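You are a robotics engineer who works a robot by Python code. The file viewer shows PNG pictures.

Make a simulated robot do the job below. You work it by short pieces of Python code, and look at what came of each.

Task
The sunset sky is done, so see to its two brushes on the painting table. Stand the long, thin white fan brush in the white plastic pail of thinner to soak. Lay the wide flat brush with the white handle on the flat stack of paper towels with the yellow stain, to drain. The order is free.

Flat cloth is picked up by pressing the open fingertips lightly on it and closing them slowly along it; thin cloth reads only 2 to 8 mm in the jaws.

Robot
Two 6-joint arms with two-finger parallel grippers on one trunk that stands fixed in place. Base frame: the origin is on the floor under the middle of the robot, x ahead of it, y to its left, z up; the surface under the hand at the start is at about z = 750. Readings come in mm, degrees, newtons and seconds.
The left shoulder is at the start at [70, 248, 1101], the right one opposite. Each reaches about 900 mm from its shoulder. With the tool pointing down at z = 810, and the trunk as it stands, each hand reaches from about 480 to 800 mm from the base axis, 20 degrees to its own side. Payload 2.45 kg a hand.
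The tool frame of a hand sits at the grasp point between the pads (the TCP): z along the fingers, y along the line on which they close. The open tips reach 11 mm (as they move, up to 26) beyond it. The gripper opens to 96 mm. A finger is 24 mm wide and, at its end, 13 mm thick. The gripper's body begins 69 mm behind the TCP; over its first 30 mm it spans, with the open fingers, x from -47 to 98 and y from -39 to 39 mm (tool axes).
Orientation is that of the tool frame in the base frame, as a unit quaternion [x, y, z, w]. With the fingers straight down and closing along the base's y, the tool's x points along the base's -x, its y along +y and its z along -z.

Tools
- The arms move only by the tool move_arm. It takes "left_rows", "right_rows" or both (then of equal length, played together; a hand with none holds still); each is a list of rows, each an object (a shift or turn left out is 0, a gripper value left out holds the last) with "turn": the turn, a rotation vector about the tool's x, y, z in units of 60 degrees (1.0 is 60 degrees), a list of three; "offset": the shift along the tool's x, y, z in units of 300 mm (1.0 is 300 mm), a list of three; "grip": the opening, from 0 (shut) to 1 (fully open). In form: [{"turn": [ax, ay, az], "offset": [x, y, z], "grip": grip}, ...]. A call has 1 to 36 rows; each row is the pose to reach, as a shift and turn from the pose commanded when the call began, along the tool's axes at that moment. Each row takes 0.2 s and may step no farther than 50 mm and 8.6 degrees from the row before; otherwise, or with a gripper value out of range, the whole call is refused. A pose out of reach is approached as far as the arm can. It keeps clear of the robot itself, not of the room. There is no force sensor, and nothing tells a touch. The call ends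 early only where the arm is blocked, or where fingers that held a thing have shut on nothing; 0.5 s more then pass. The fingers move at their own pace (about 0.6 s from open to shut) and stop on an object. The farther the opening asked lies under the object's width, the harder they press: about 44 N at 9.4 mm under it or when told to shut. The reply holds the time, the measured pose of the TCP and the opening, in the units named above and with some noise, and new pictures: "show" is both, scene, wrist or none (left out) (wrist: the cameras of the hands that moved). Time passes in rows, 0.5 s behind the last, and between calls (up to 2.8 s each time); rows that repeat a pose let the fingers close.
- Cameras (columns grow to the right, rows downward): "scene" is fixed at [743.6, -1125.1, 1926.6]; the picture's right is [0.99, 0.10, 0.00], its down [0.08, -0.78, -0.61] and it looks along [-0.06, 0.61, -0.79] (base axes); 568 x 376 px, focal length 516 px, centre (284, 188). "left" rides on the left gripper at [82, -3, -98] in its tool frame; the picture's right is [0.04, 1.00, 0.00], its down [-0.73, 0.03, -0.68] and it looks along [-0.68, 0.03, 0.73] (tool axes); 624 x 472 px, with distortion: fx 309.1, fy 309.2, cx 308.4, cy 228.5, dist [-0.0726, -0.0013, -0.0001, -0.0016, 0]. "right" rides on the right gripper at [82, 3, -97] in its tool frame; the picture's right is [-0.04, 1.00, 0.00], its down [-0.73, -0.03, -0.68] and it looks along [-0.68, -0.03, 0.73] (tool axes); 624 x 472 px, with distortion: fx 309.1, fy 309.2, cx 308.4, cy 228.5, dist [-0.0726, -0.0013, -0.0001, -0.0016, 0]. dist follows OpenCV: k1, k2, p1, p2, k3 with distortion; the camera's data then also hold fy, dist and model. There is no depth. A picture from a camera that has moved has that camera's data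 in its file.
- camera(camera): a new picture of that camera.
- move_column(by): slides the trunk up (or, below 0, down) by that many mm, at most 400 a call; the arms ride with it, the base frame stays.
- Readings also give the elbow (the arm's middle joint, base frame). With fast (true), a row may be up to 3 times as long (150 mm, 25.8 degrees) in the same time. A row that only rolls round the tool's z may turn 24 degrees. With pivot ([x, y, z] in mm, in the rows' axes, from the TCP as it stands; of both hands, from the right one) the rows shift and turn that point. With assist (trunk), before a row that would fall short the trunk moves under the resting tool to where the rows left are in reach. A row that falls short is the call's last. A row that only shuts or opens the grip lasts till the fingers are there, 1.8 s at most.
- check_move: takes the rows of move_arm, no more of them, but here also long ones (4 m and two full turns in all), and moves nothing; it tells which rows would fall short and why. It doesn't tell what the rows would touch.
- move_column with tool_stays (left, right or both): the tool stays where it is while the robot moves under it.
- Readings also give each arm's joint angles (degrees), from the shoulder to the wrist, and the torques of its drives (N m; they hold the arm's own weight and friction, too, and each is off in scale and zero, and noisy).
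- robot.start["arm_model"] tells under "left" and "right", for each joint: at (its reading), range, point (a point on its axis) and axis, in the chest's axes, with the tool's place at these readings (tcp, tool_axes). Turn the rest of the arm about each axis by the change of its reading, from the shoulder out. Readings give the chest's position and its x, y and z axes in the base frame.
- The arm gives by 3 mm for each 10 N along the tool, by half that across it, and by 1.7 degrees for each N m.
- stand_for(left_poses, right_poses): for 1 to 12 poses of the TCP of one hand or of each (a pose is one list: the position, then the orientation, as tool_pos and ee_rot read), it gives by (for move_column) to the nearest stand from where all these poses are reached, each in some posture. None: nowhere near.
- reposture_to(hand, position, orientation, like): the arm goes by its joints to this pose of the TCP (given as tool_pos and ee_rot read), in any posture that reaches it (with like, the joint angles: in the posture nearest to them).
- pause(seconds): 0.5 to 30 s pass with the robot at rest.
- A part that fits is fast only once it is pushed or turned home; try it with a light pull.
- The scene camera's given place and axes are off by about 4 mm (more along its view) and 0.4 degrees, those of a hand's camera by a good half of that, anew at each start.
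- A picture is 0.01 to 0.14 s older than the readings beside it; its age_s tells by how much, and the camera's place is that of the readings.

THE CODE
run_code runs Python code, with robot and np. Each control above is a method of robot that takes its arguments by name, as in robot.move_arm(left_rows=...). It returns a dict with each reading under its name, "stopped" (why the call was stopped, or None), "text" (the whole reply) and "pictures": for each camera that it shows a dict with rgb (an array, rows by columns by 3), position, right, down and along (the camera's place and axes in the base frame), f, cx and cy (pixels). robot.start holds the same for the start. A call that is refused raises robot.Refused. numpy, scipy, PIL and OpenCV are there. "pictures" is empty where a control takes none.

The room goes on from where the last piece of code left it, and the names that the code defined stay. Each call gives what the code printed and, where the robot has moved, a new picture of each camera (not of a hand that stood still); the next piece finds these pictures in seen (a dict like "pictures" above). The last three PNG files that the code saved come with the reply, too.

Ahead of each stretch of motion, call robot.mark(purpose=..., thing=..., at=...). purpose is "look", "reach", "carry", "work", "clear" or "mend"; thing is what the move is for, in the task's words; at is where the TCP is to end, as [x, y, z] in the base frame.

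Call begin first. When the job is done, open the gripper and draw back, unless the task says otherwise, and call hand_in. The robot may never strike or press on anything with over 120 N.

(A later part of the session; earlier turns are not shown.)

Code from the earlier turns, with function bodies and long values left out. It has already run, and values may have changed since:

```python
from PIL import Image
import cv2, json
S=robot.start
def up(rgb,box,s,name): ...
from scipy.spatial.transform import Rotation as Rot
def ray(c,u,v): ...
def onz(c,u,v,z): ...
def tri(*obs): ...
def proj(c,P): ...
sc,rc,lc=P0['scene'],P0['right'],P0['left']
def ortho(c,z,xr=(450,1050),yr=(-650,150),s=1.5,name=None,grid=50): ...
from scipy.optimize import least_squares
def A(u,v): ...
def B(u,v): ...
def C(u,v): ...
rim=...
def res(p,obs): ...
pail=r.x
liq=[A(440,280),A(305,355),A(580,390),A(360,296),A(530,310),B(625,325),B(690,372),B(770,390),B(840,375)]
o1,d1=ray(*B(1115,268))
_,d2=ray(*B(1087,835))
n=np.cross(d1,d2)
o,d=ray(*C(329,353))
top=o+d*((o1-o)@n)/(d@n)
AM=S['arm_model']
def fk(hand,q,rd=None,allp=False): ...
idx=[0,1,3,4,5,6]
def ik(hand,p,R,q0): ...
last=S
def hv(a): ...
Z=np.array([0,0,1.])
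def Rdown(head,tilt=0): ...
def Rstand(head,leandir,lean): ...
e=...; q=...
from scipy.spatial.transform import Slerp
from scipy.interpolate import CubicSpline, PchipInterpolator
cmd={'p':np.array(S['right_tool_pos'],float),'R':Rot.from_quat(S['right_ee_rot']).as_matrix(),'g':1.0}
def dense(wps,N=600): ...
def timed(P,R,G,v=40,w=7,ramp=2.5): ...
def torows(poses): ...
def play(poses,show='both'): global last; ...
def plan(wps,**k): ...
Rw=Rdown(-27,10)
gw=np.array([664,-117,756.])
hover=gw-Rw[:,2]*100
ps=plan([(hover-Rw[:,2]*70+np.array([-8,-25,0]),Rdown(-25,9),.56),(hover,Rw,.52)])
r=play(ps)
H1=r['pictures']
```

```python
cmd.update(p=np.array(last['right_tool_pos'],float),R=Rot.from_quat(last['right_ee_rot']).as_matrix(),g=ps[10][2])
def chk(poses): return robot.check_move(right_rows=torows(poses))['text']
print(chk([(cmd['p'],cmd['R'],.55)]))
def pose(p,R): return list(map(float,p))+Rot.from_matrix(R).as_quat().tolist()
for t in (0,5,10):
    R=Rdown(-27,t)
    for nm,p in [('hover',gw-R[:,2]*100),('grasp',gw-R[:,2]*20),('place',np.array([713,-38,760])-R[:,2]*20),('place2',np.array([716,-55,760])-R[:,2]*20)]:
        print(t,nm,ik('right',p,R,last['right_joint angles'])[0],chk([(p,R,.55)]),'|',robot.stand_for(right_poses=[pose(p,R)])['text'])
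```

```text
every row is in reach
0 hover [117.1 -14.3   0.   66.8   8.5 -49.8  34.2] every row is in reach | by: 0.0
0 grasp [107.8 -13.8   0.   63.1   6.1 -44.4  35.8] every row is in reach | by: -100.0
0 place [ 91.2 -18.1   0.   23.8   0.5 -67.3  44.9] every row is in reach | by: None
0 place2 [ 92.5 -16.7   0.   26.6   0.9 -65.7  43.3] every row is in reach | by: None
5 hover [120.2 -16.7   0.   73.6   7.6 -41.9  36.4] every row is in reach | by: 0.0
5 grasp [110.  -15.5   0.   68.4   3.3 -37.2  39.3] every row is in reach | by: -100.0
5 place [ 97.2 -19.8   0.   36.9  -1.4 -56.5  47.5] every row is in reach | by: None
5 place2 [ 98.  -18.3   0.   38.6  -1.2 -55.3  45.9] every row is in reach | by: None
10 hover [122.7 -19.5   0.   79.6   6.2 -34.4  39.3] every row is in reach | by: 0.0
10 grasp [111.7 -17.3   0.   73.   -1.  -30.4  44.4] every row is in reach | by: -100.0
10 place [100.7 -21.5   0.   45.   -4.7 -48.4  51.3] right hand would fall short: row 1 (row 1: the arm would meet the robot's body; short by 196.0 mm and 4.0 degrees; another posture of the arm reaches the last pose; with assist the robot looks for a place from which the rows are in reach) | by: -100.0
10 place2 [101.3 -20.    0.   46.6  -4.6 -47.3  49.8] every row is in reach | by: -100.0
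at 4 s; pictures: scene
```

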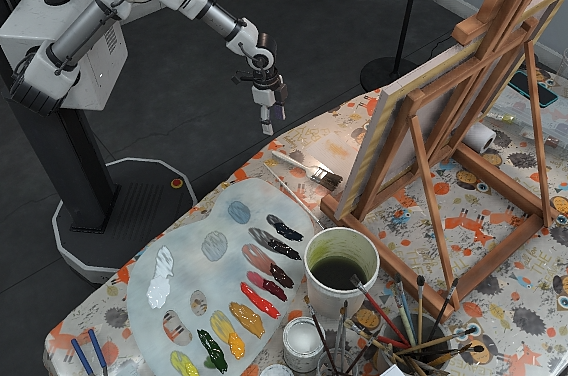

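```python
h1=H1['right']
ortho(h1,755,xr=(550,930),yr=(-400,50),s=2.5,name='a.png',grid=25)
ortho(rc,755,xr=(550,930),yr=(-400,50),s=2.5,name='b.png',grid=25)
up(h1['rgb'],(230,0,530,230),4,'c.png')
def raw(c,z,xr,yr,s=2):
    xs=np.arange(xr[0],xr[1],1/s); ys=np.arange(yr[1],yr[0],-1/s)
    X,Y=np.meshgrid(xs,ys); uv=proj(c,np.stack([X.ravel(),Y.ravel(),np.full(X.size,z)],1)).astype(np.float32)
    return cv2.remap(c['rgb'],uv[:,0].reshape(X.shape),uv[:,1].reshape(X.shape),cv2.INTER_CUBIC)
def match(c1,c2,x,y,z=749,h=18,m=12,s=3):
    a=raw(c1,z,(x-h,x+h),(y-h,y+h),s).astype(np.float32);b=raw(c2,z,(x-h-m,x+h+m),(y-h-m,y+h+m),s).astype(np.float32)
    r=cv2.matchTemplate(b,a,cv2.TM_CCOEFF_NORMED);_,mx,_,l=cv2.minMaxLoc(r)
    dx=l[0]/s-m;dy=-(l[1]/s-m)
    p,e=tri((c1,*proj(c1,[x,y,z])[0]),(c2,*proj(c2,[x+dx,y+dy,z])[0]))
    return p,round(e[0],1),round(mx,2)
for x,y in [(697,-200),(675,-75),(690,-15),(720,10),(890,60),(795,-45),(776,28),(703,-55),(755,-215),(600,-210),(640,-330),(540,-320)]:
    print((x,y),[match(h1,c,x,y) for c in (rc,lc,sc)])
```

```text
(697, -200) [(array([ 698.5, -201.2,  745.3]), np.float64(0.5), 0.98), (array([ 700.2, -202. ,  743.4]), np.float64(0.1), 0.99), (array([ 696.5, -201.2,  747.1]), np.float64(1.6), 0.91)]
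(675, -75) [(array([676.4, -74.7, 745.3]), np.float64(0.3), 0.96), (array([676.9, -75.4, 746.9]), np.float64(1.0), 0.99), (array([674. , -75.8, 748. ]), np.float64(1.6), 0.85)]
(690, -15) [(array([691.9, -13.7, 744.3]), np.float64(0.6), 0.94), (array([691.6, -15.2, 747.8]), np.float64(1.1), 0.98), (array([688.7, -16.2, 748.4]), np.float64(1.8), 0.79)]
(720, 10) [(array([722.1,  11.4, 744.6]), np.float64(0.6), 0.95), (array([721.5,   9.7, 748.4]), np.float64(1.2), 0.97), (array([718.5,   8.6, 749. ]), np.float64(1.7), 0.75)]
(890, 60) [(array([892.4,  60.7, 746. ]), np.float64(1.0), 0.98), (array([890.7,  59.4, 749.3]), np.float64(1.0), 0.99), (array([888.5,  58.5, 748.9]), np.float64(1.5), 0.46)]
(795, -45) [(array([790. , -46.3, 752.6]), np.float64(1.3), 0.9), (array([794.8, -45.6, 749.9]), np.float64(0.7), 0.97), (array([792.4, -46.4, 750. ]), np.float64(1.6), 0.92)]
(776, 28) [(array([778.6,  29.4, 745. ]), np.float64(0.6), 0.98), (array([776.4,  27.1, 749.7]), np.float64(1.1), 0.98), (array([773.9,  26.2, 749.7]), np.float64(1.6), 0.87)]
(703, -55) [(array([704.8, -54.4, 744.9]), np.float64(0.6), 0.99), (array([705. , -55.3, 747.2]), np.float64(1.0), 0.99), (array([702. , -55.9, 748.1]), np.float64(1.6), 0.84)]
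(755, -215) [(array([ 756.7, -216.2,  746. ]), np.float64(0.5), 0.99), (array([ 758.4, -216.7,  744.5]), np.float64(0.0), 0.96), (array([ 749.2, -215.1,  751.8]), np.float64(3.4), 0.69)]
(600, -210) [(array([ 599.4, -209.8,  749.3]), np.float64(0.5), 0.95), (array([ 598.7, -207.9,  751.3]), np.float64(1.3), 0.06), (array([ 599.3, -210.2,  749.1]), np.float64(0.7), 0.88)]
(640, -330) [(array([ 641. , -330.6,  748.6]), np.float64(0.8), 0.75), (array([ 643.7, -336.4,  739.6]), np.float64(0.8), 0.94), (array([ 638.1, -328.3,  751.4]), np.float64(1.0), 0.78)]
(540, -320) [(array([ 546.6, -326.6,  743.5]), np.float64(6.7), 0.67), (array([ 535.4, -230.8,  869.8]), np.float64(1.3), 0.0), (array([ 545.5, -324.2,  742.1]), np.float64(5.4), 0.66)]
at 4 s; pictures: a.png, b.png, c.png
```

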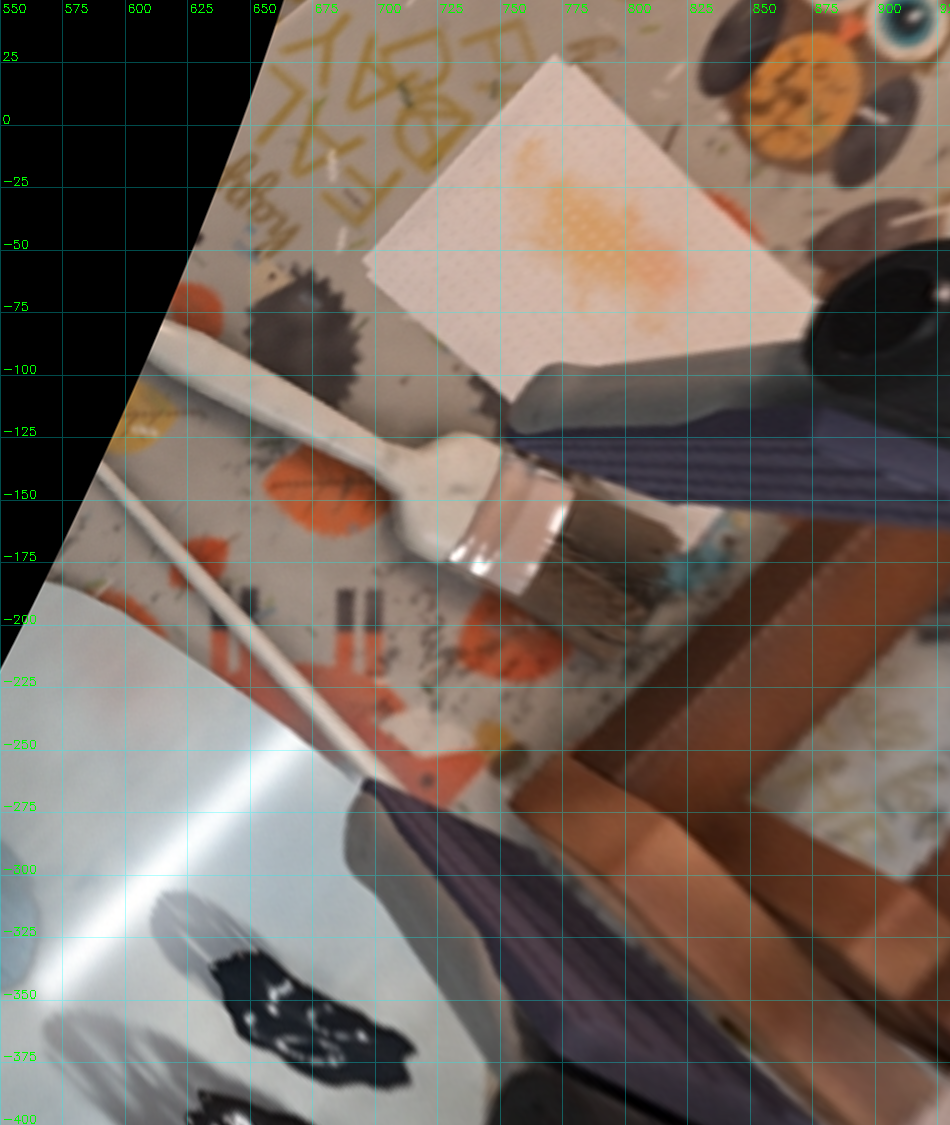

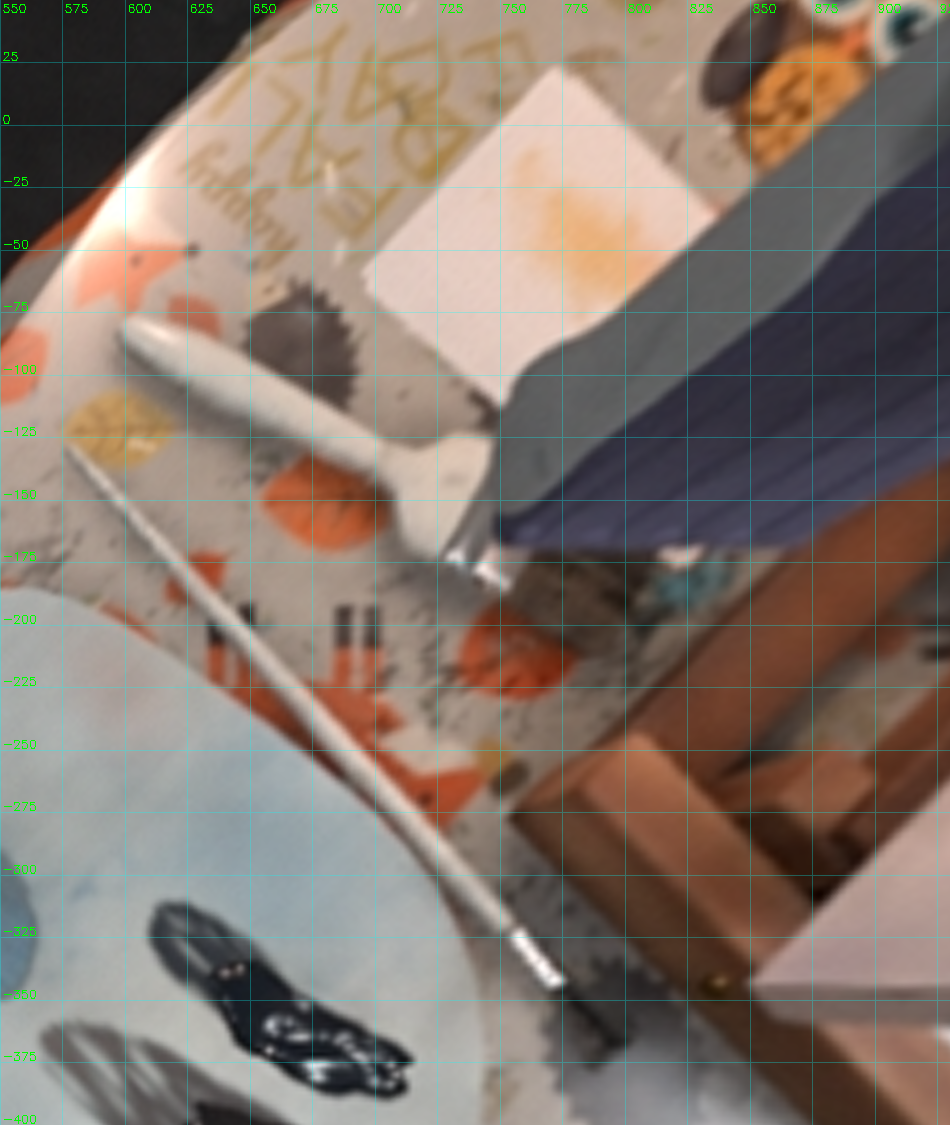

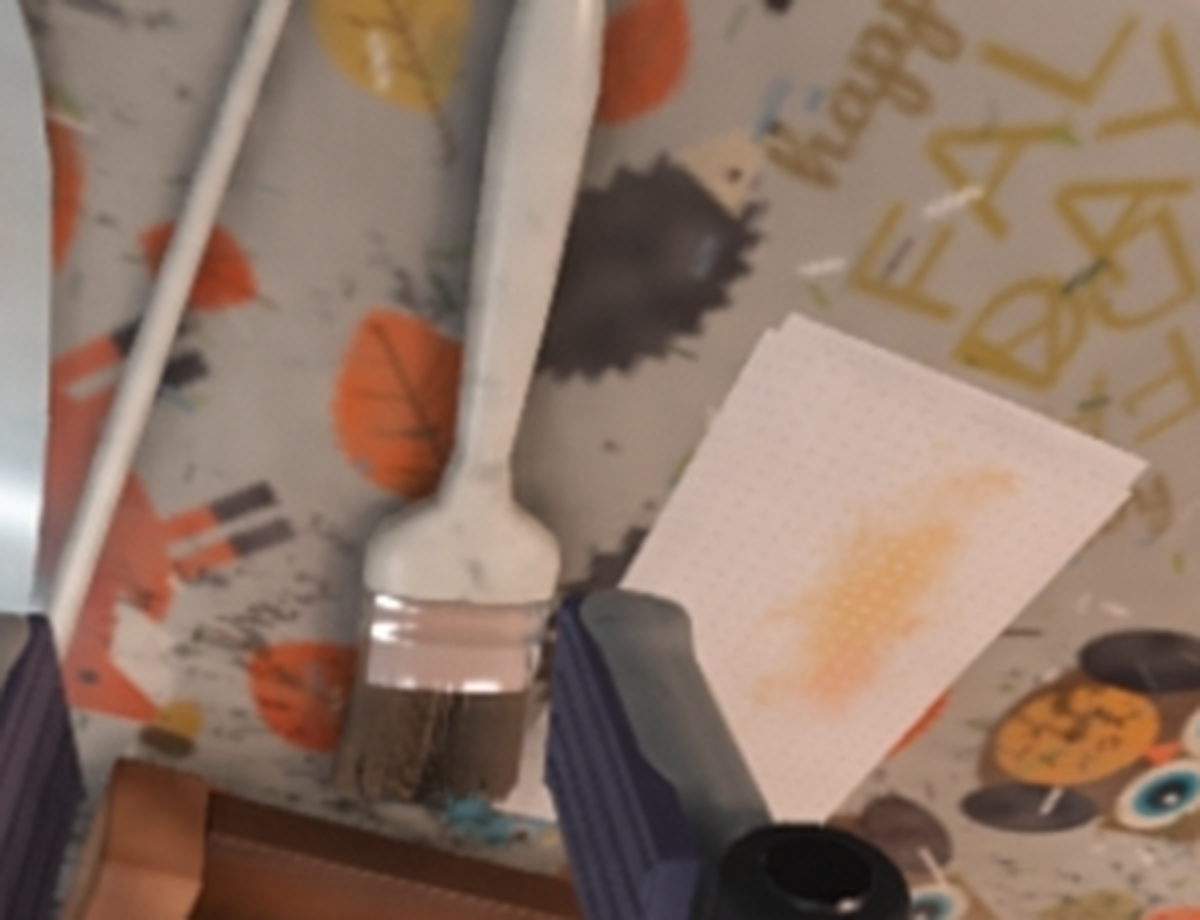

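```python
def go(wps,show='both',**k):
    ps=plan(wps,**k);t=chk(ps)
    if 'every row is in reach' not in t: raise Exception(t)
    return play(ps,show)
Rw=Rdown(-27,2)
gw=np.array([673,-120.5,755.])
robot.mark(purpose='reach',thing='wide flat brush with the white handle',at=[672.5,-120.3,773])
r=go([(np.array([660,-126,870.]),Rdown(-26,3),.5),(gw-Rw[:,2]*62,Rw,.46)]);H2=r['pictures'];h2=H2['right']
ortho(h2,755,xr=(600,850),yr=(-260,-10),s=4,name='a.png',grid=25)
ortho(h1,755,xr=(600,850),yr=(-260,-10),s=4,name='b.png',grid=25)
up(h2['rgb'],(160,40,480,300),4,'c.png')
for x,y in [(697,-200),(675,-75),(690,-15),(720,10),(660,-30),(795,-45),(776,28),(703,-55),(660,-200)]:
    print((x,y),[match(h2,c,x,y,z=746,h=15,m=8) for c in (h1,rc)])
```

```text
6 rows; stopped: None | pos [670.9, -119.3, 817.8] cmd [ 671.1 -119.5  817. ] | rot err [-0.24, -0.06, -0.19] | grip 44.6
 q [113.7, -14.6, 0.0, 66.7, 6.2, -44.8, 36.2] tq [23.73, 1.93, -0.6, -5.55, 0.03, 0.03, 0.06] chest [5.3, -0.2, 1101.1]
(697, -200) [(array([ 685.5, -186.5,  764. ]), np.float64(0.5), 0.5), (array([ 691.5, -194.4,  753.2]), np.float64(1.0), 0.5)]
(675, -75) [(array([679. , -74.8, 736.7]), np.float64(0.4), 0.99), (array([675.1, -75. , 743.6]), np.float64(0.9), 0.97)]
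(690, -15) [(array([676.9, -23.3, 768.7]), np.float64(0.3), 0.98), (array([691.2, -13.7, 741. ]), np.float64(1.4), 0.88)]
(720, 10) [(array([707.7,   1.5, 762.4]), np.float64(0.1), 0.99), (array([718.9,   9. , 744.9]), np.float64(1.8), 0.93)]
(660, -30) [(array([718.8,  12.7, 592. ]), np.float64(0.8), 0.83), (array([661.6, -28.6, 741. ]), np.float64(0.4), 0.52)]
(795, -45) [(array([779.2, -48. , 759.1]), np.float64(0.5), 0.96), (array([787.3, -47.2, 750.3]), np.float64(2.0), 0.92)]
(776, 28) [(array([761.1,  19.4, 759.7]), np.float64(0.0), 0.99), (array([769.3,  23. , 750.3]), np.float64(2.1), 0.97)]
(703, -55) [(array([693.2, -57.5, 760.7]), np.float64(0.6), 0.99), (array([702. , -55.3, 745.1]), np.float64(1.4), 0.97)]
(660, -200) [(array([ 654.4, -189. ,  761. ]), np.float64(0.2), 0.54), (array([ 659.2, -204.4,  738.6]), np.float64(3.4), 0.44)]
at 5 s; pictures: scene, right, a.png, b.png, c.png
```

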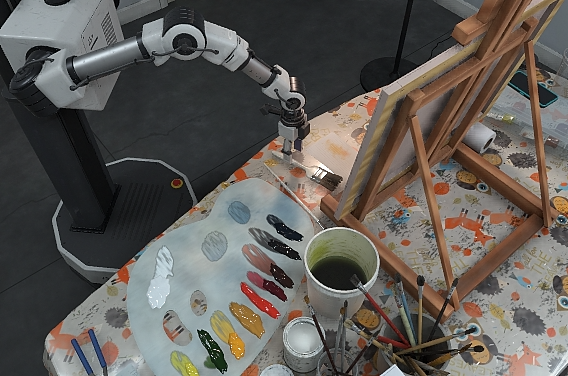

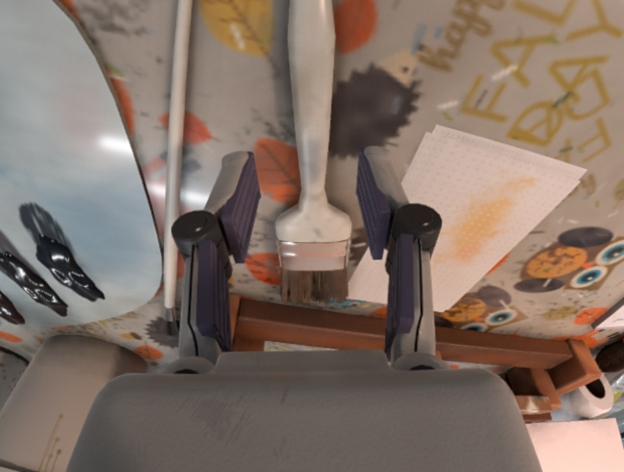

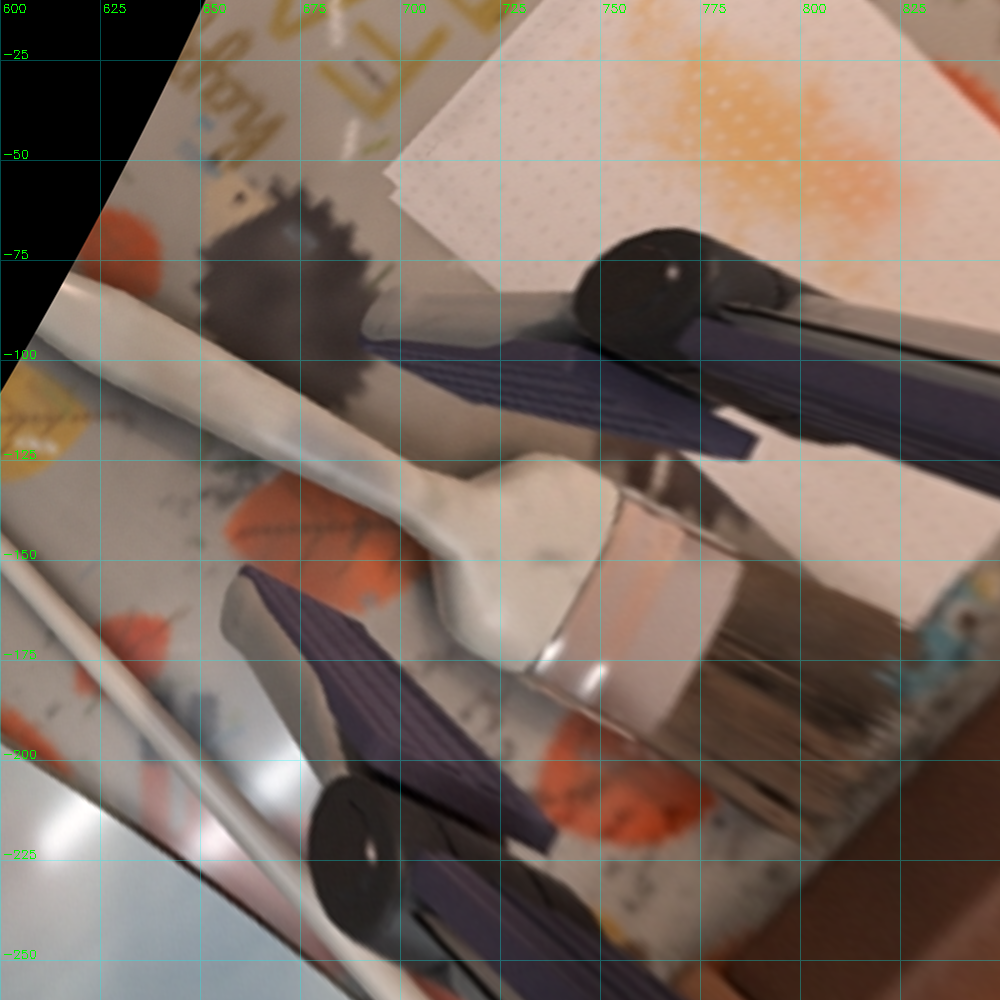

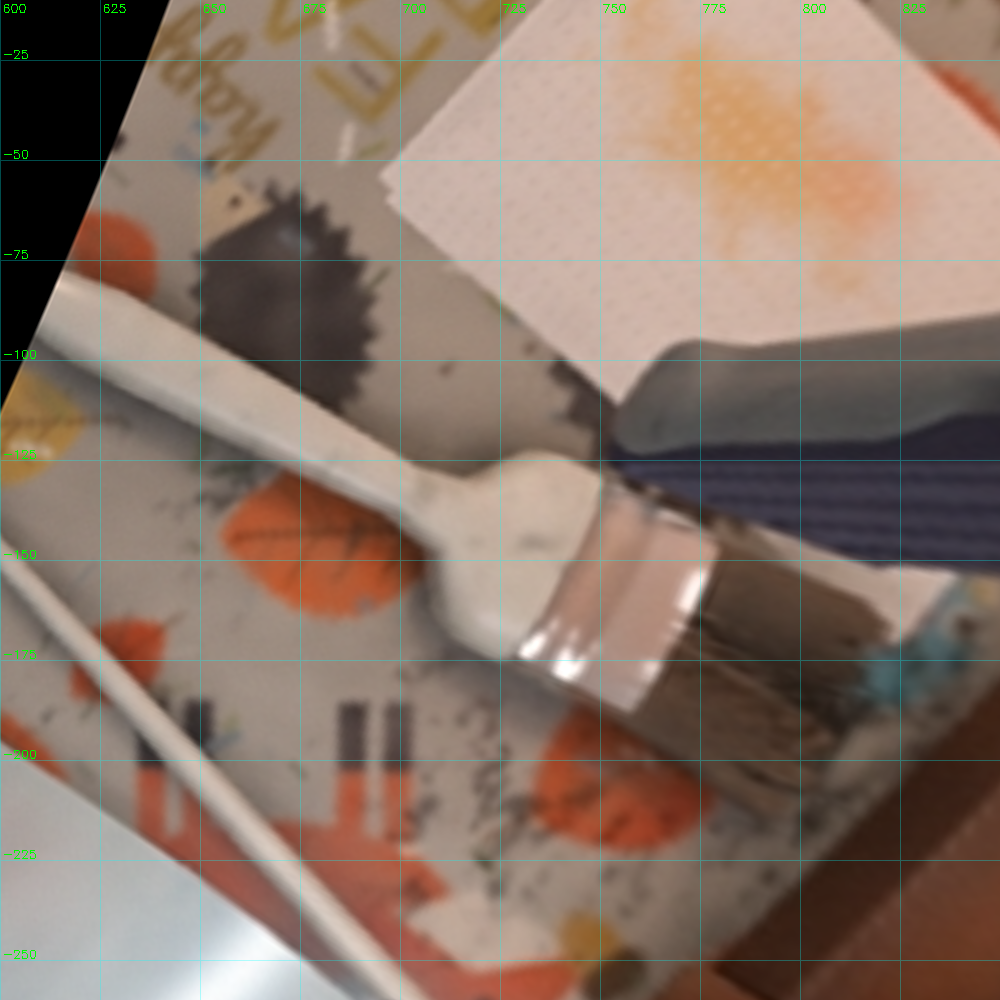

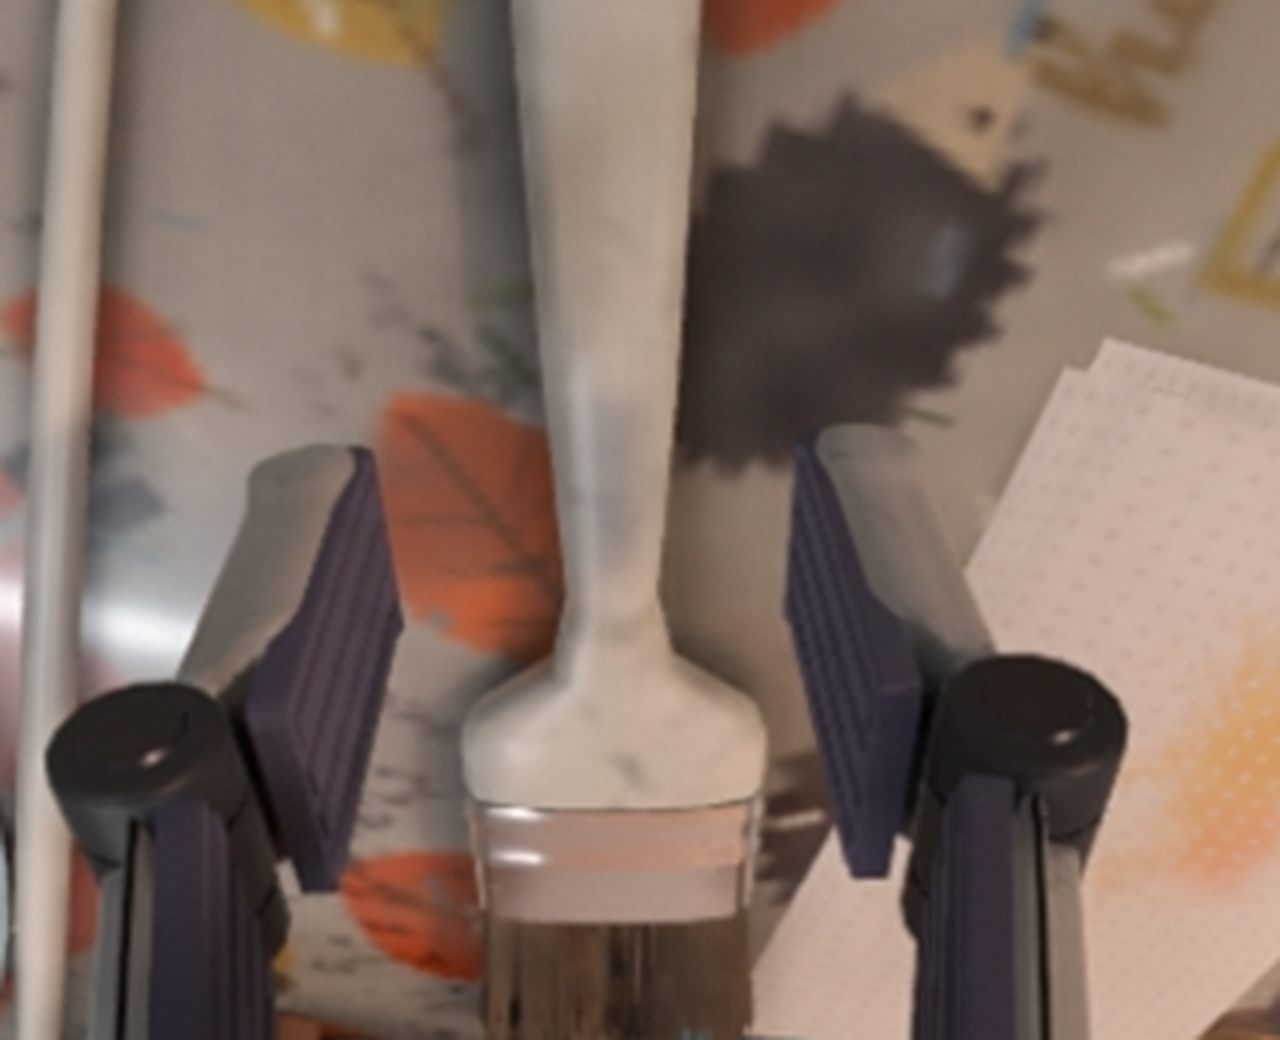

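```python
def toolcam(r):
    c=dict(r['pictures']['right']);R=Rot.from_quat(r['right_ee_rot']).as_matrix();p=np.array(r['right_tool_pos'])
    c['position']=R.T@(c['position']-p)
    for k in ('right','down','along'): c[k]=R.T@c[k]
    return c
r2=last;tc=toolcam(last);print(tc['position'],tc['along']*100)
def ony(c,u,v,y):
    o,d=ray(c,u,v);return o+d*(y-o[1])/d[1]
for (a,b) in [((371,451),(797,436)),((403,625),(785,610)),((335,890),(855,877))]:
    o,d1=ray(tc,160+a[0]/4-.5,40+a[1]/4-.5);_,d2=ray(tc,160+b[0]/4-.5,40+b[1]/4-.5)
    s=np.linalg.lstsq(np.stack([-d1,d2],1),np.array([0,44.6,0]),rcond=None)[0];print(o+s[0]*d1,o+s[1]*d2)
# bundle: table-plane patches over all the views
def shift(c1,c2,x,y,z=746,h=14,m=9,s=3):
    for c in (c1,c2):
        uv=proj(c,[[x+i*(h+3),y+j*(h+3),z] for i in(-1,1) for j in (-1,1)]);H,W=c['rgb'].shape[:2]
        if uv.min()<0 or uv[:,0].max()>W-1 or uv[:,1].max()>H-1: return None
    a=raw(c1,z,(x-h,x+h),(y-h,y+h),s).astype(np.float32);b=raw(c2,z,(x-h-m,x+h+m),(y-h-m,y+h+m),s).astype(np.float32)
    r=cv2.matchTemplate(b,a,cv2.TM_CCOEFF_NORMED);_,mx,_,l=cv2.minMaxLoc(r)
    if mx<.85 or min(l)==0 or max(l)>=r.shape[0]-1: return None
    return proj(c2,[x+l[0]/s-m,y-(l[1]/s-m),z])[0]
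feat=[(697,-200),(663,-62),(690,-65),(680,-25),(700,-20),(720,10),(690,15),(660,-35),(745,25),(890,62),(920,45),(870,10),(850,30),(755,-222),(695,-160),(668,-155),(742,-255),(630,-48),(600,-50),(598,-122),(845,100),(785,110),(895,115)]
def tracks(views,ref):
    out=[]
    for x,y in feat:
        for rf in ref:
            if shift(views[rf][1],views[rf][1],x,y) is not None: break
        o={i:shift(views[rf][1],c,x,y) for i,(k,c) in enumerate(views)};o={i:v for i,v in o.items() if v is not None}
        if len(o)>1: out.append(((x,y),o))
    return out
def adj(c,e):
    c=dict(c);M=np.stack([c['right'],c['down'],c['along']],1);c['position']=c['position']+M@e[:3]
    M=M@Rot.from_rotvec(np.radians(e[3:])).as_matrix();c['right'],c['down'],c['along']=M.T;return c
def bundle(views,ref):
    T=tracks(views,ref);nv=len(views)
    def f(x):
        z=x[0];E=x[1:19].reshape(3,6);V=x[19:19+6*nv].reshape(nv,6);XY=x[19+6*nv:].reshape(-1,2)
        cs=[adj(c,E[k]+V[i]) for i,(k,c) in enumerate(views)]
        rr=[(E/np.array([[2,2,2,.22,.22,.22],[2,2,2,.22,.22,.22],[3,3,6,.35,.35,.35]])).ravel(),(V/np.array([.3,.3,.3,.07,.07,.07])).ravel()]
        PP=[proj(c,np.c_[XY,np.full(len(XY),z)]) for c in cs]
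        for j,(_,o) in enumerate(T):
            for i,uv in o.items(): rr.append((PP[i][j]-uv)/.4)
        return np.concatenate(rr)
    r=least_squares(f,np.r_[746,np.zeros(18+6*nv),np.array([t[0] for t in T]).ravel()],loss='soft_l1')
    sd=np.sqrt(np.diag(np.linalg.inv(r.jac.T@r.jac)))
    print(len(T),[list(t[1]) for t in T]);print('z',r.x[0],'+-',sd[0],'right cam',r.x[1:7].round(2).tolist(),sd[1:7].round(2).tolist(),'rms',np.sqrt(np.mean(r.fun**2)))
    return r.x
views=[(0,rc),(1,lc),(2,sc),(0,h1),(0,h2)]
X=bundle(views,[3,0])
```

```text
[ 82.6   3.2 -97.7] [-67.5  -2.5  73.7]
[ 19.9 -22.6  19. ] [20.  22.  19.1]
[ -2.8 -22.4  19.1] [-2.5 22.1 19.3]
[  3.3 -22.2 -27.3] [  3.3  22.4 -27.3]
20 [[0, 1, 2, 3], [0, 1, 2, 3, 4], [0, 1, 2, 3, 4], [0, 1, 3, 4], [0, 1, 3, 4], [0, 1, 3, 4], [0, 1, 3, 4], [0, 1, 3], [0, 1, 3, 4], [0, 1, 3], [1, 3, 4], [0, 1, 3, 4], [0, 1, 2, 3, 4], [0, 1, 3, 4], [0, 1, 2, 3], [0, 1, 2, 3], [0, 1, 3], [0, 1, 2, 3], [0, 1, 2, 3], [0, 1, 3]]
z 748.8411210480638 +- 2.460171671079509 right cam [-0.34, 1.93, 5.12, -0.03, 0.05, 0.13] [1.59, 2.17, 1.87, 0.12, 0.11, 0.13] rms 0.44002462560988187
at 5 s; pictures: none, as the robot has not moved
```

```python
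def tiles(items,name,s=8):
    ims=[np.array(Image.fromarray(c['rgb'][y:y+h,x:x+w]).resize((w*s,h*s),Image.BICUBIC)) for c,x,y,w,h in items]
    im=np.concatenate(ims,1).astype(float);im=(255*(im/255)**.7).astype(np.uint8);Image.fromarray(im).save(name)
tiles([(rc,150,150,60,80),(rc,400,150,60,80)],'a.png')
tiles([(h1,205,130,60,80),(h1,350,130,60,80)],'b.png')
tiles([(h2,215,130,60,80),(h2,340,130,60,80)],'c.png')
```

```text
at 5 s; pictures: a.png, b.png, c.png
```

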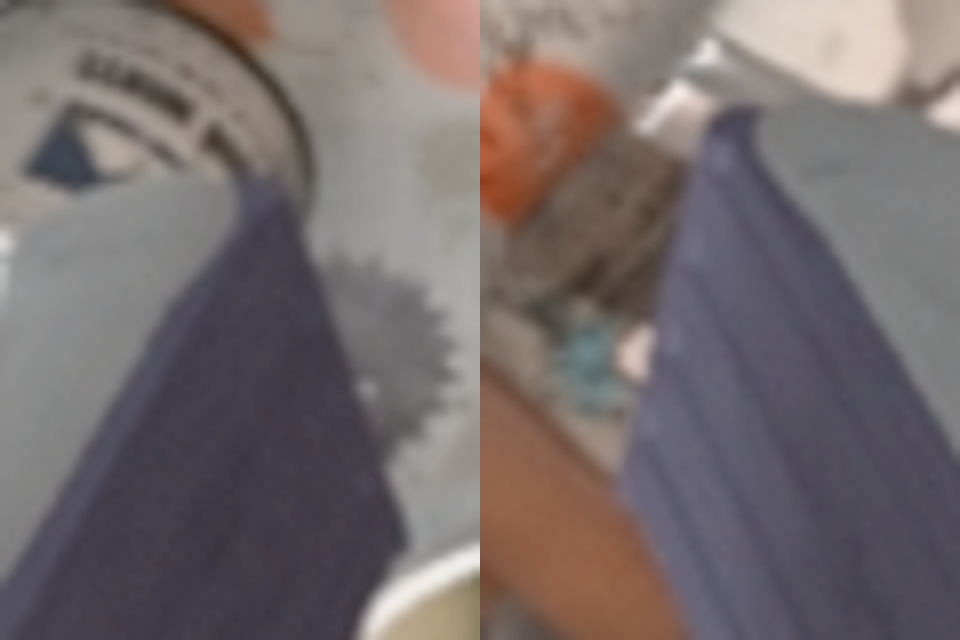

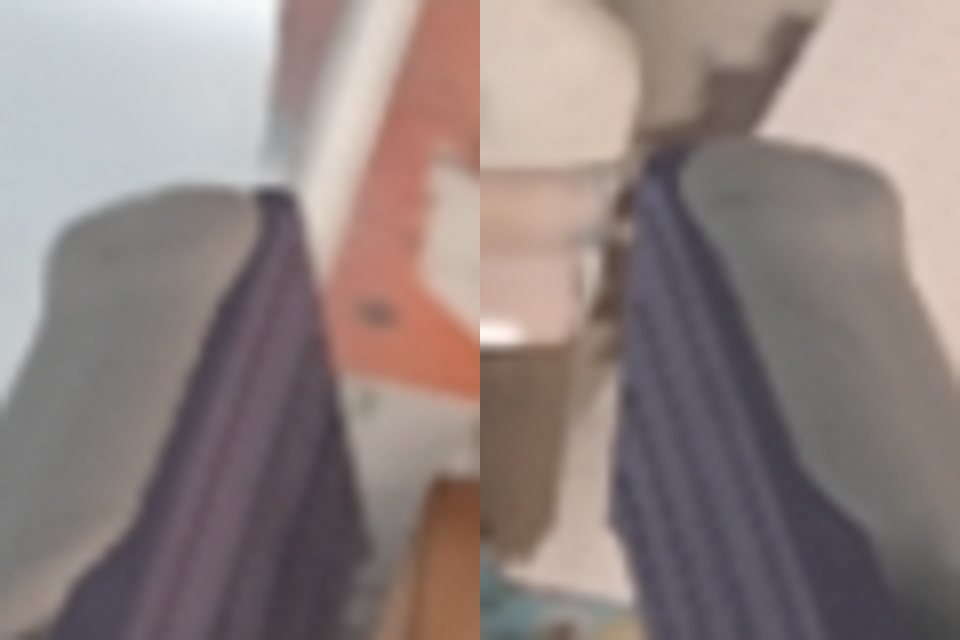

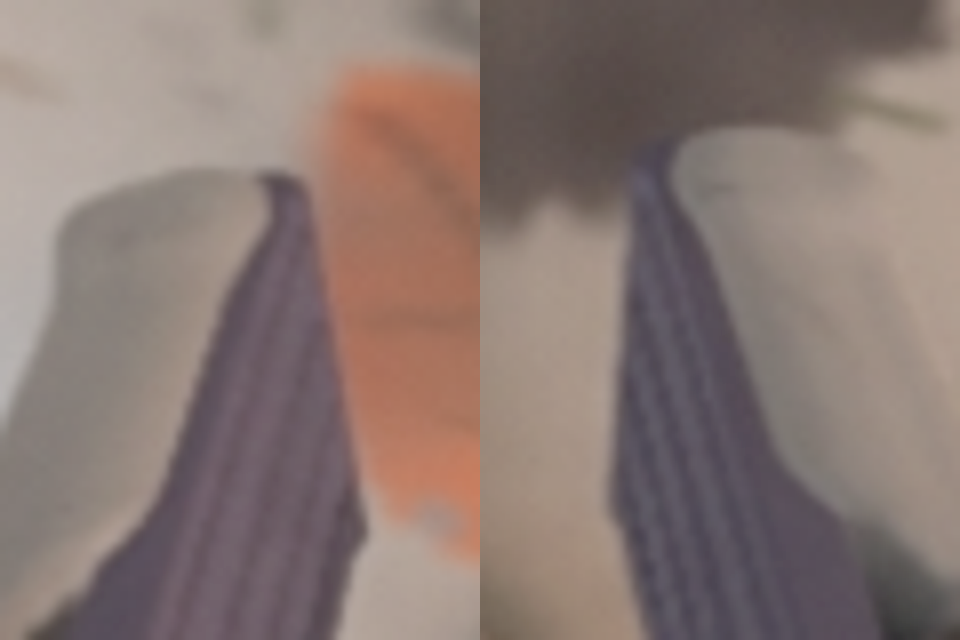

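```python
data=[(95.9,150,400,150,[((290,192),(706,128)),((409,540),(617,480))]),(53.9,205,350,130,[((298,195),(642,165)),((372,552),(610,520))]),(44.6,215,340,130,[((307,182),(636,156)),((368,535),(608,507))])]
for dl in (0,1,2,3,4):
  print('delta',dl)
  for w,x1,x2,y0,prs in data:
    out=[]
    for a,b in prs:
        o,d1=ray(tc,x1+a[0]/8-.5,y0+a[1]/8-.5);_,d2=ray(tc,x2+(b[0]-480)/8-.5,y0+b[1]/8-.5)
        s=np.linalg.lstsq(np.stack([-d1,d2],1),np.array([0,w+dl,0]),rcond=None)[0];out.append(o+(s[0]*d1+s[1]*d2)/2)
    print('  ',w,*out)
```

```text
delta 0
   95.9 [18.3 -0.1  7. ] [-4.2 -0.2  7. ]
   53.9 [19.2 -0.3 19.2] [-4.  -0.1 19. ]
   44.6 [19.6 -0.2 19.4] [-3.4 -0.2 19.6]
delta 1
   95.9 [17.7 -0.2  8.1] [-5.1 -0.2  8.1]
   53.9 [18.  -0.4 21.3] [-5.6 -0.1 21.2]
   44.6 [18.2 -0.2 22. ] [-5.3 -0.3 22.2]
delta 2
   95.9 [17.  -0.2  9.2] [-6.  -0.3  9.2]
   53.9 [16.8 -0.4 23.5] [-7.2 -0.2 23.3]
   44.6 [16.8 -0.3 24.7] [-7.2 -0.3 24.9]
delta 3
   95.9 [16.3 -0.2 10.3] [-6.9 -0.3 10.3]
   53.9 [15.6 -0.5 25.7] [-8.8 -0.2 25.5]
   44.6 [15.4 -0.4 27.3] [-9.1 -0.4 27.5]
delta 4
   95.9 [15.7 -0.3 11.4] [-7.8 -0.3 11.3]
   53.9 [14.5 -0.5 27.8] [-10.4  -0.3  27.7]
   44.6 [14.  -0.5 29.9] [-11.1  -0.5  30.1]
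at 5 s; pictures: none, as the robot has not moved
```

```python
Mt=np.stack([tc['right'],tc['down'],tc['along']],1)
e0=Mt.T@np.array([-6.,.2,2.6]);print(e0)
def bundle(views,ref):
    T=tracks(views,ref);nv=len(views);E0=np.zeros((3,6));E0[0,:3]=e0
    def f(x):
        z=x[0];E=x[1:19].reshape(3,6);V=x[19:19+6*nv].reshape(nv,6);XY=x[19+6*nv:].reshape(-1,2)
        cs=[adj(c,E[k]+V[i]) for i,(k,c) in enumerate(views)]
        rr=[((E-E0)/np.array([[.5,.5,.8,.22,.22,.22],[2,2,3,.22,.22,.22],[3,3,6,.35,.35,.35]])).ravel(),(V/np.array([.3,.3,.3,.07,.07,.07])).ravel()]
        PP=[proj(c,np.c_[XY,np.full(len(XY),z)]) for c in cs]
        for j,(_,o) in enumerate(T):
            for i,uv in o.items(): rr.append((PP[i][j]-uv)/.4)
        return np.concatenate(rr)
    r=least_squares(f,np.r_[746,np.zeros(18+6*nv),np.array([t[0] for t in T]).ravel()],loss='soft_l1')
    sd=np.sqrt(np.diag(np.linalg.inv(r.jac.T@r.jac)))
    print('z',r.x[0],'+-',sd[0],'cams',r.x[1:19].reshape(3,6).round(2).tolist(),'rms',np.sqrt(np.mean(r.fun**2)))
    return r.x
X=bundle(views,[3,0]);EE=X[1:19].reshape(3,6);ZT=X[0]
fx=lambda c:adj(c,EE[0]);scc=adj(sc,EE[2]);lcc=adj(lc,EE[1])
g2=fx(h2)
for v,a,b in [(5,511,700),(200,524,692),(400,541,680),(590,565,660),(760,463,768),(918,490,745)]:
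    pa,pb=[onz(g2,160+u/4-.5,40+v/4-.5,ZT+9) for u in (a,b)];print((pa+pb)/2,np.linalg.norm(pa-pb))
print('tip',onz(g2,281,302,ZT+9),onz(g2,347,302,ZT+9))
for o in [(750,224),(943,403),(722,632),(543,492)]: print('towel',onz(lcc,50+o[0]/4-.5,o[1]/4-.5,ZT+2))
print(onz(g2,436,125,ZT+2),onz(g2,587,169,ZT+2),onz(g2,348,297,ZT+2))
for x,y in [(795,-45),(776,28),(703,-55),(825,-168)]: print([match(fx(a),b,x,y,z=750,h=h,m=8) for a,b,h in [(h1,lcc,20),(h2,lcc,14),(h1,scc,20)]])
```

```text
[0.4 2.7 6. ]
z 748.9292088719241 +- 1.0712325927845525 cams [[0.37, 2.71, 6.07, -0.03, 0.03, 0.14], [-0.49, 0.91, 0.09, -0.21, -0.04, -0.08], [1.07, -0.56, 3.33, -0.0, 0.24, 0.04]] rms 0.38982843216346874
[631.9 -95.1 757.9] 20.79477224389558
[ 650.9 -105.4  757.9] 20.329265841461115
[ 674.6 -118.2  757.9] 18.80649131251437
[ 702.7 -133.5  757.9] 14.526760586396053
[ 735.1 -150.7  757.9] 53.00597194407107
[ 774.3 -171.7  757.9] 50.82715749406751
tip [ 802.3 -221.2  757.9] [ 832.1 -168.9  757.9]
towel [704.2 -55.2 750.9]
towel [780.8  28.7 750.9]
towel [909.4 -92.  750.9]
towel [ 831.7 -172.8  750.9]
[703.2 -55.5 750.9] [780.6  28.3 750.9] [ 835.3 -168.6  750.9]
[(array([794.5, -45. , 750.4]), np.float64(0.1), 0.98), (array([793.3, -45. , 751.2]), np.float64(0.3), 0.9), (array([794.5, -45.1, 750.6]), np.float64(0.1), 0.95)]
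[(array([776.2,  28.2, 749.6]), np.float64(0.1), 0.98), (array([775.8,  28.2, 749.9]), np.float64(0.2), 0.97), (array([776.6,  28.4, 749.5]), np.float64(0.1), 0.87)]
[(array([703.4, -54.7, 749. ]), np.float64(0.2), 0.99), (array([702.8, -54.8, 750. ]), np.float64(0.2), 0.96), (array([703.6, -54.8, 749. ]), np.float64(0.0), 0.89)]
[(array([ 822.8, -167. ,  751.7]), np.float64(0.7), 0.69), (array([ 813.3, -163.5,  758.4]), np.float64(0.2), 0.91), (array([ 817.4, -166.3,  757.6]), np.float64(0.0), 0.55)]
at 5 s; pictures: none, as the robot has not moved
```

```python
Rw=Rdown(-28.4,2)
pg=np.array([680.3,-121.3,776.3])
robot.mark(purpose='reach',thing='wide flat brush with the white handle',at=pg.tolist())
ps=plan([(pg,Rw,.42)],v=20);ps+=[(pg,Rw,0.06)]
t=chk(ps);print(t);assert 'every row' in t
r=play(ps);H3=r['pictures'];r3=r
up(H3['right']['rgb'],(160,40,480,360),3,'c.png')
```

```text
every row is in reach
6 rows; stopped: None | pos [680.1, -119.9, 776.4] cmd [ 680.3 -121.3  776.3] | rot err [-0.08, 0.01, -0.09] | grip 16.9
 q [107.3, -13.7, 0.0, 60.7, 3.7, -44.5, 39.0] tq [23.0, 2.09, 0.11, -5.95, -0.12, -0.07, 0.05] chest [5.1, -0.2, 1101.1]
at 7 s; pictures: scene, right, c.png
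```

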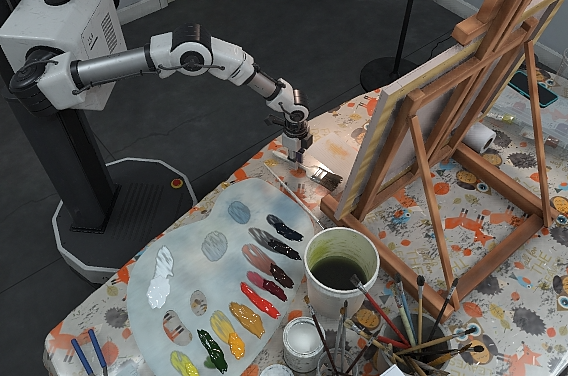

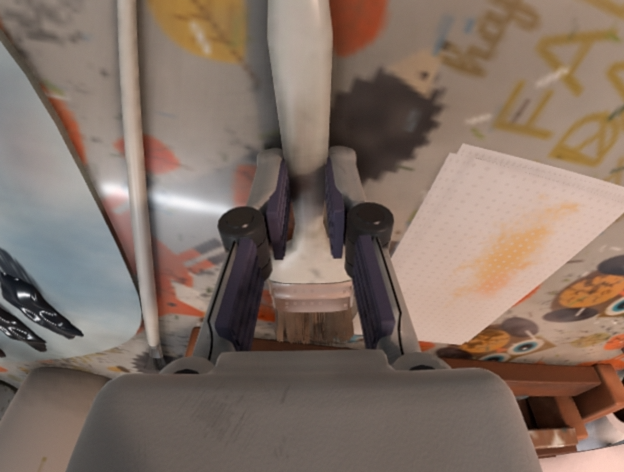

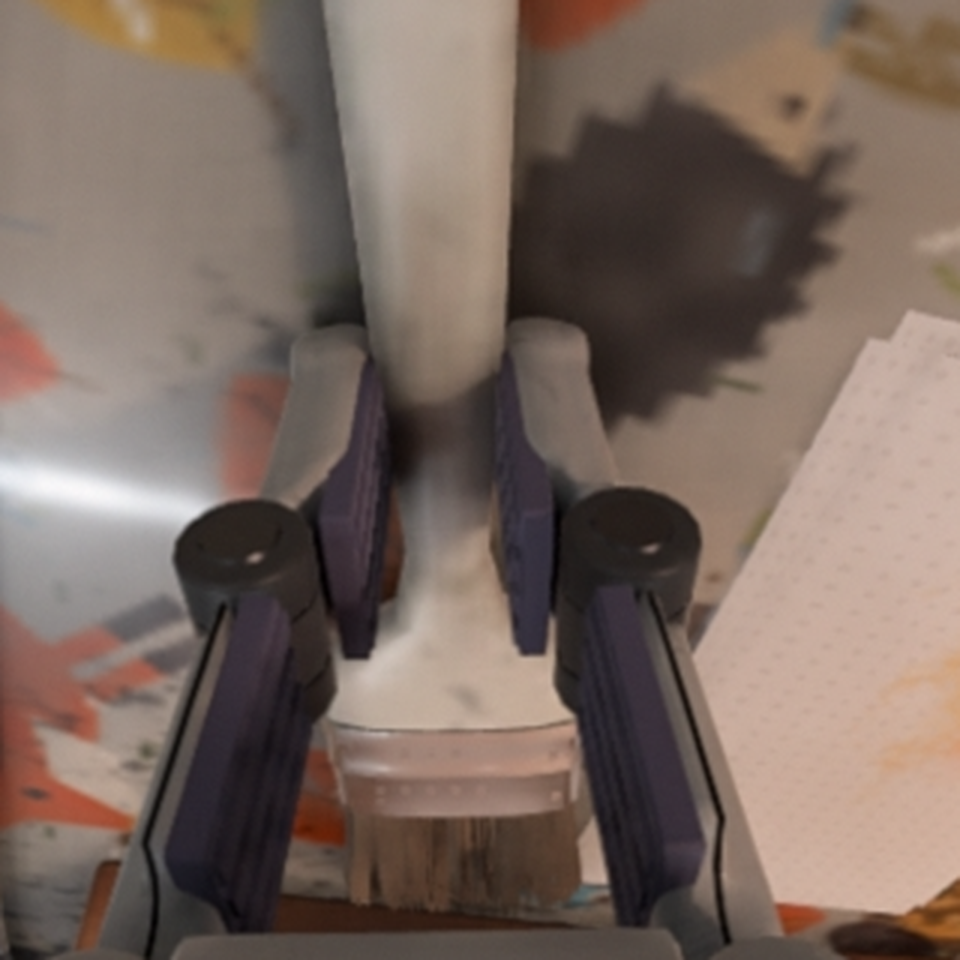

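```python
Rp=Rdown(-26,3)
pp=np.array([722,-46,779.6])
print(ik('right',pp,Rp,last['right_joint angles']),chk([(pp,Rp,.06)]))
assert 'every row' in chk([(pp,Rp,.06)])
robot.mark(purpose='carry',thing='wide flat brush to the stack of paper towels',at=pp.tolist())
r=go([(pg+[-1,2,28],Rw,.06),(np.array([697,-85,822.]),Rdown(-27,3),.06),(pp+[-1,-1,25],Rp,.06)],v=26,ramp=2);H4=r['pictures']
up(H4['right']['rgb'],(160,40,480,360),3,'c.png')
up(H4['scene']['rgb'],(240,90,400,230),6,'b.png')
```

```text
(array([ 92.2, -17.9,   0. ,  26.1,  -1.5, -63.8,  44.6]), np.float64(2.3312830391666255e-13)) every row is in reach
7 rows; stopped: None | pos [722.1, -46.1, 806.8] cmd [721.  -47.  804.6] | rot err [-0.13, -0.03, -0.24] | grip 16.9
 q [98.3, -18.6, 0.0, 33.4, 0.4, -62.2, 44.4] tq [25.21, 2.3, -0.01, -7.9, -0.14, -0.03, -0.01] chest [6.2, -0.1, 1100.8]
at 10 s; pictures: scene, right, c.png, b.png
```

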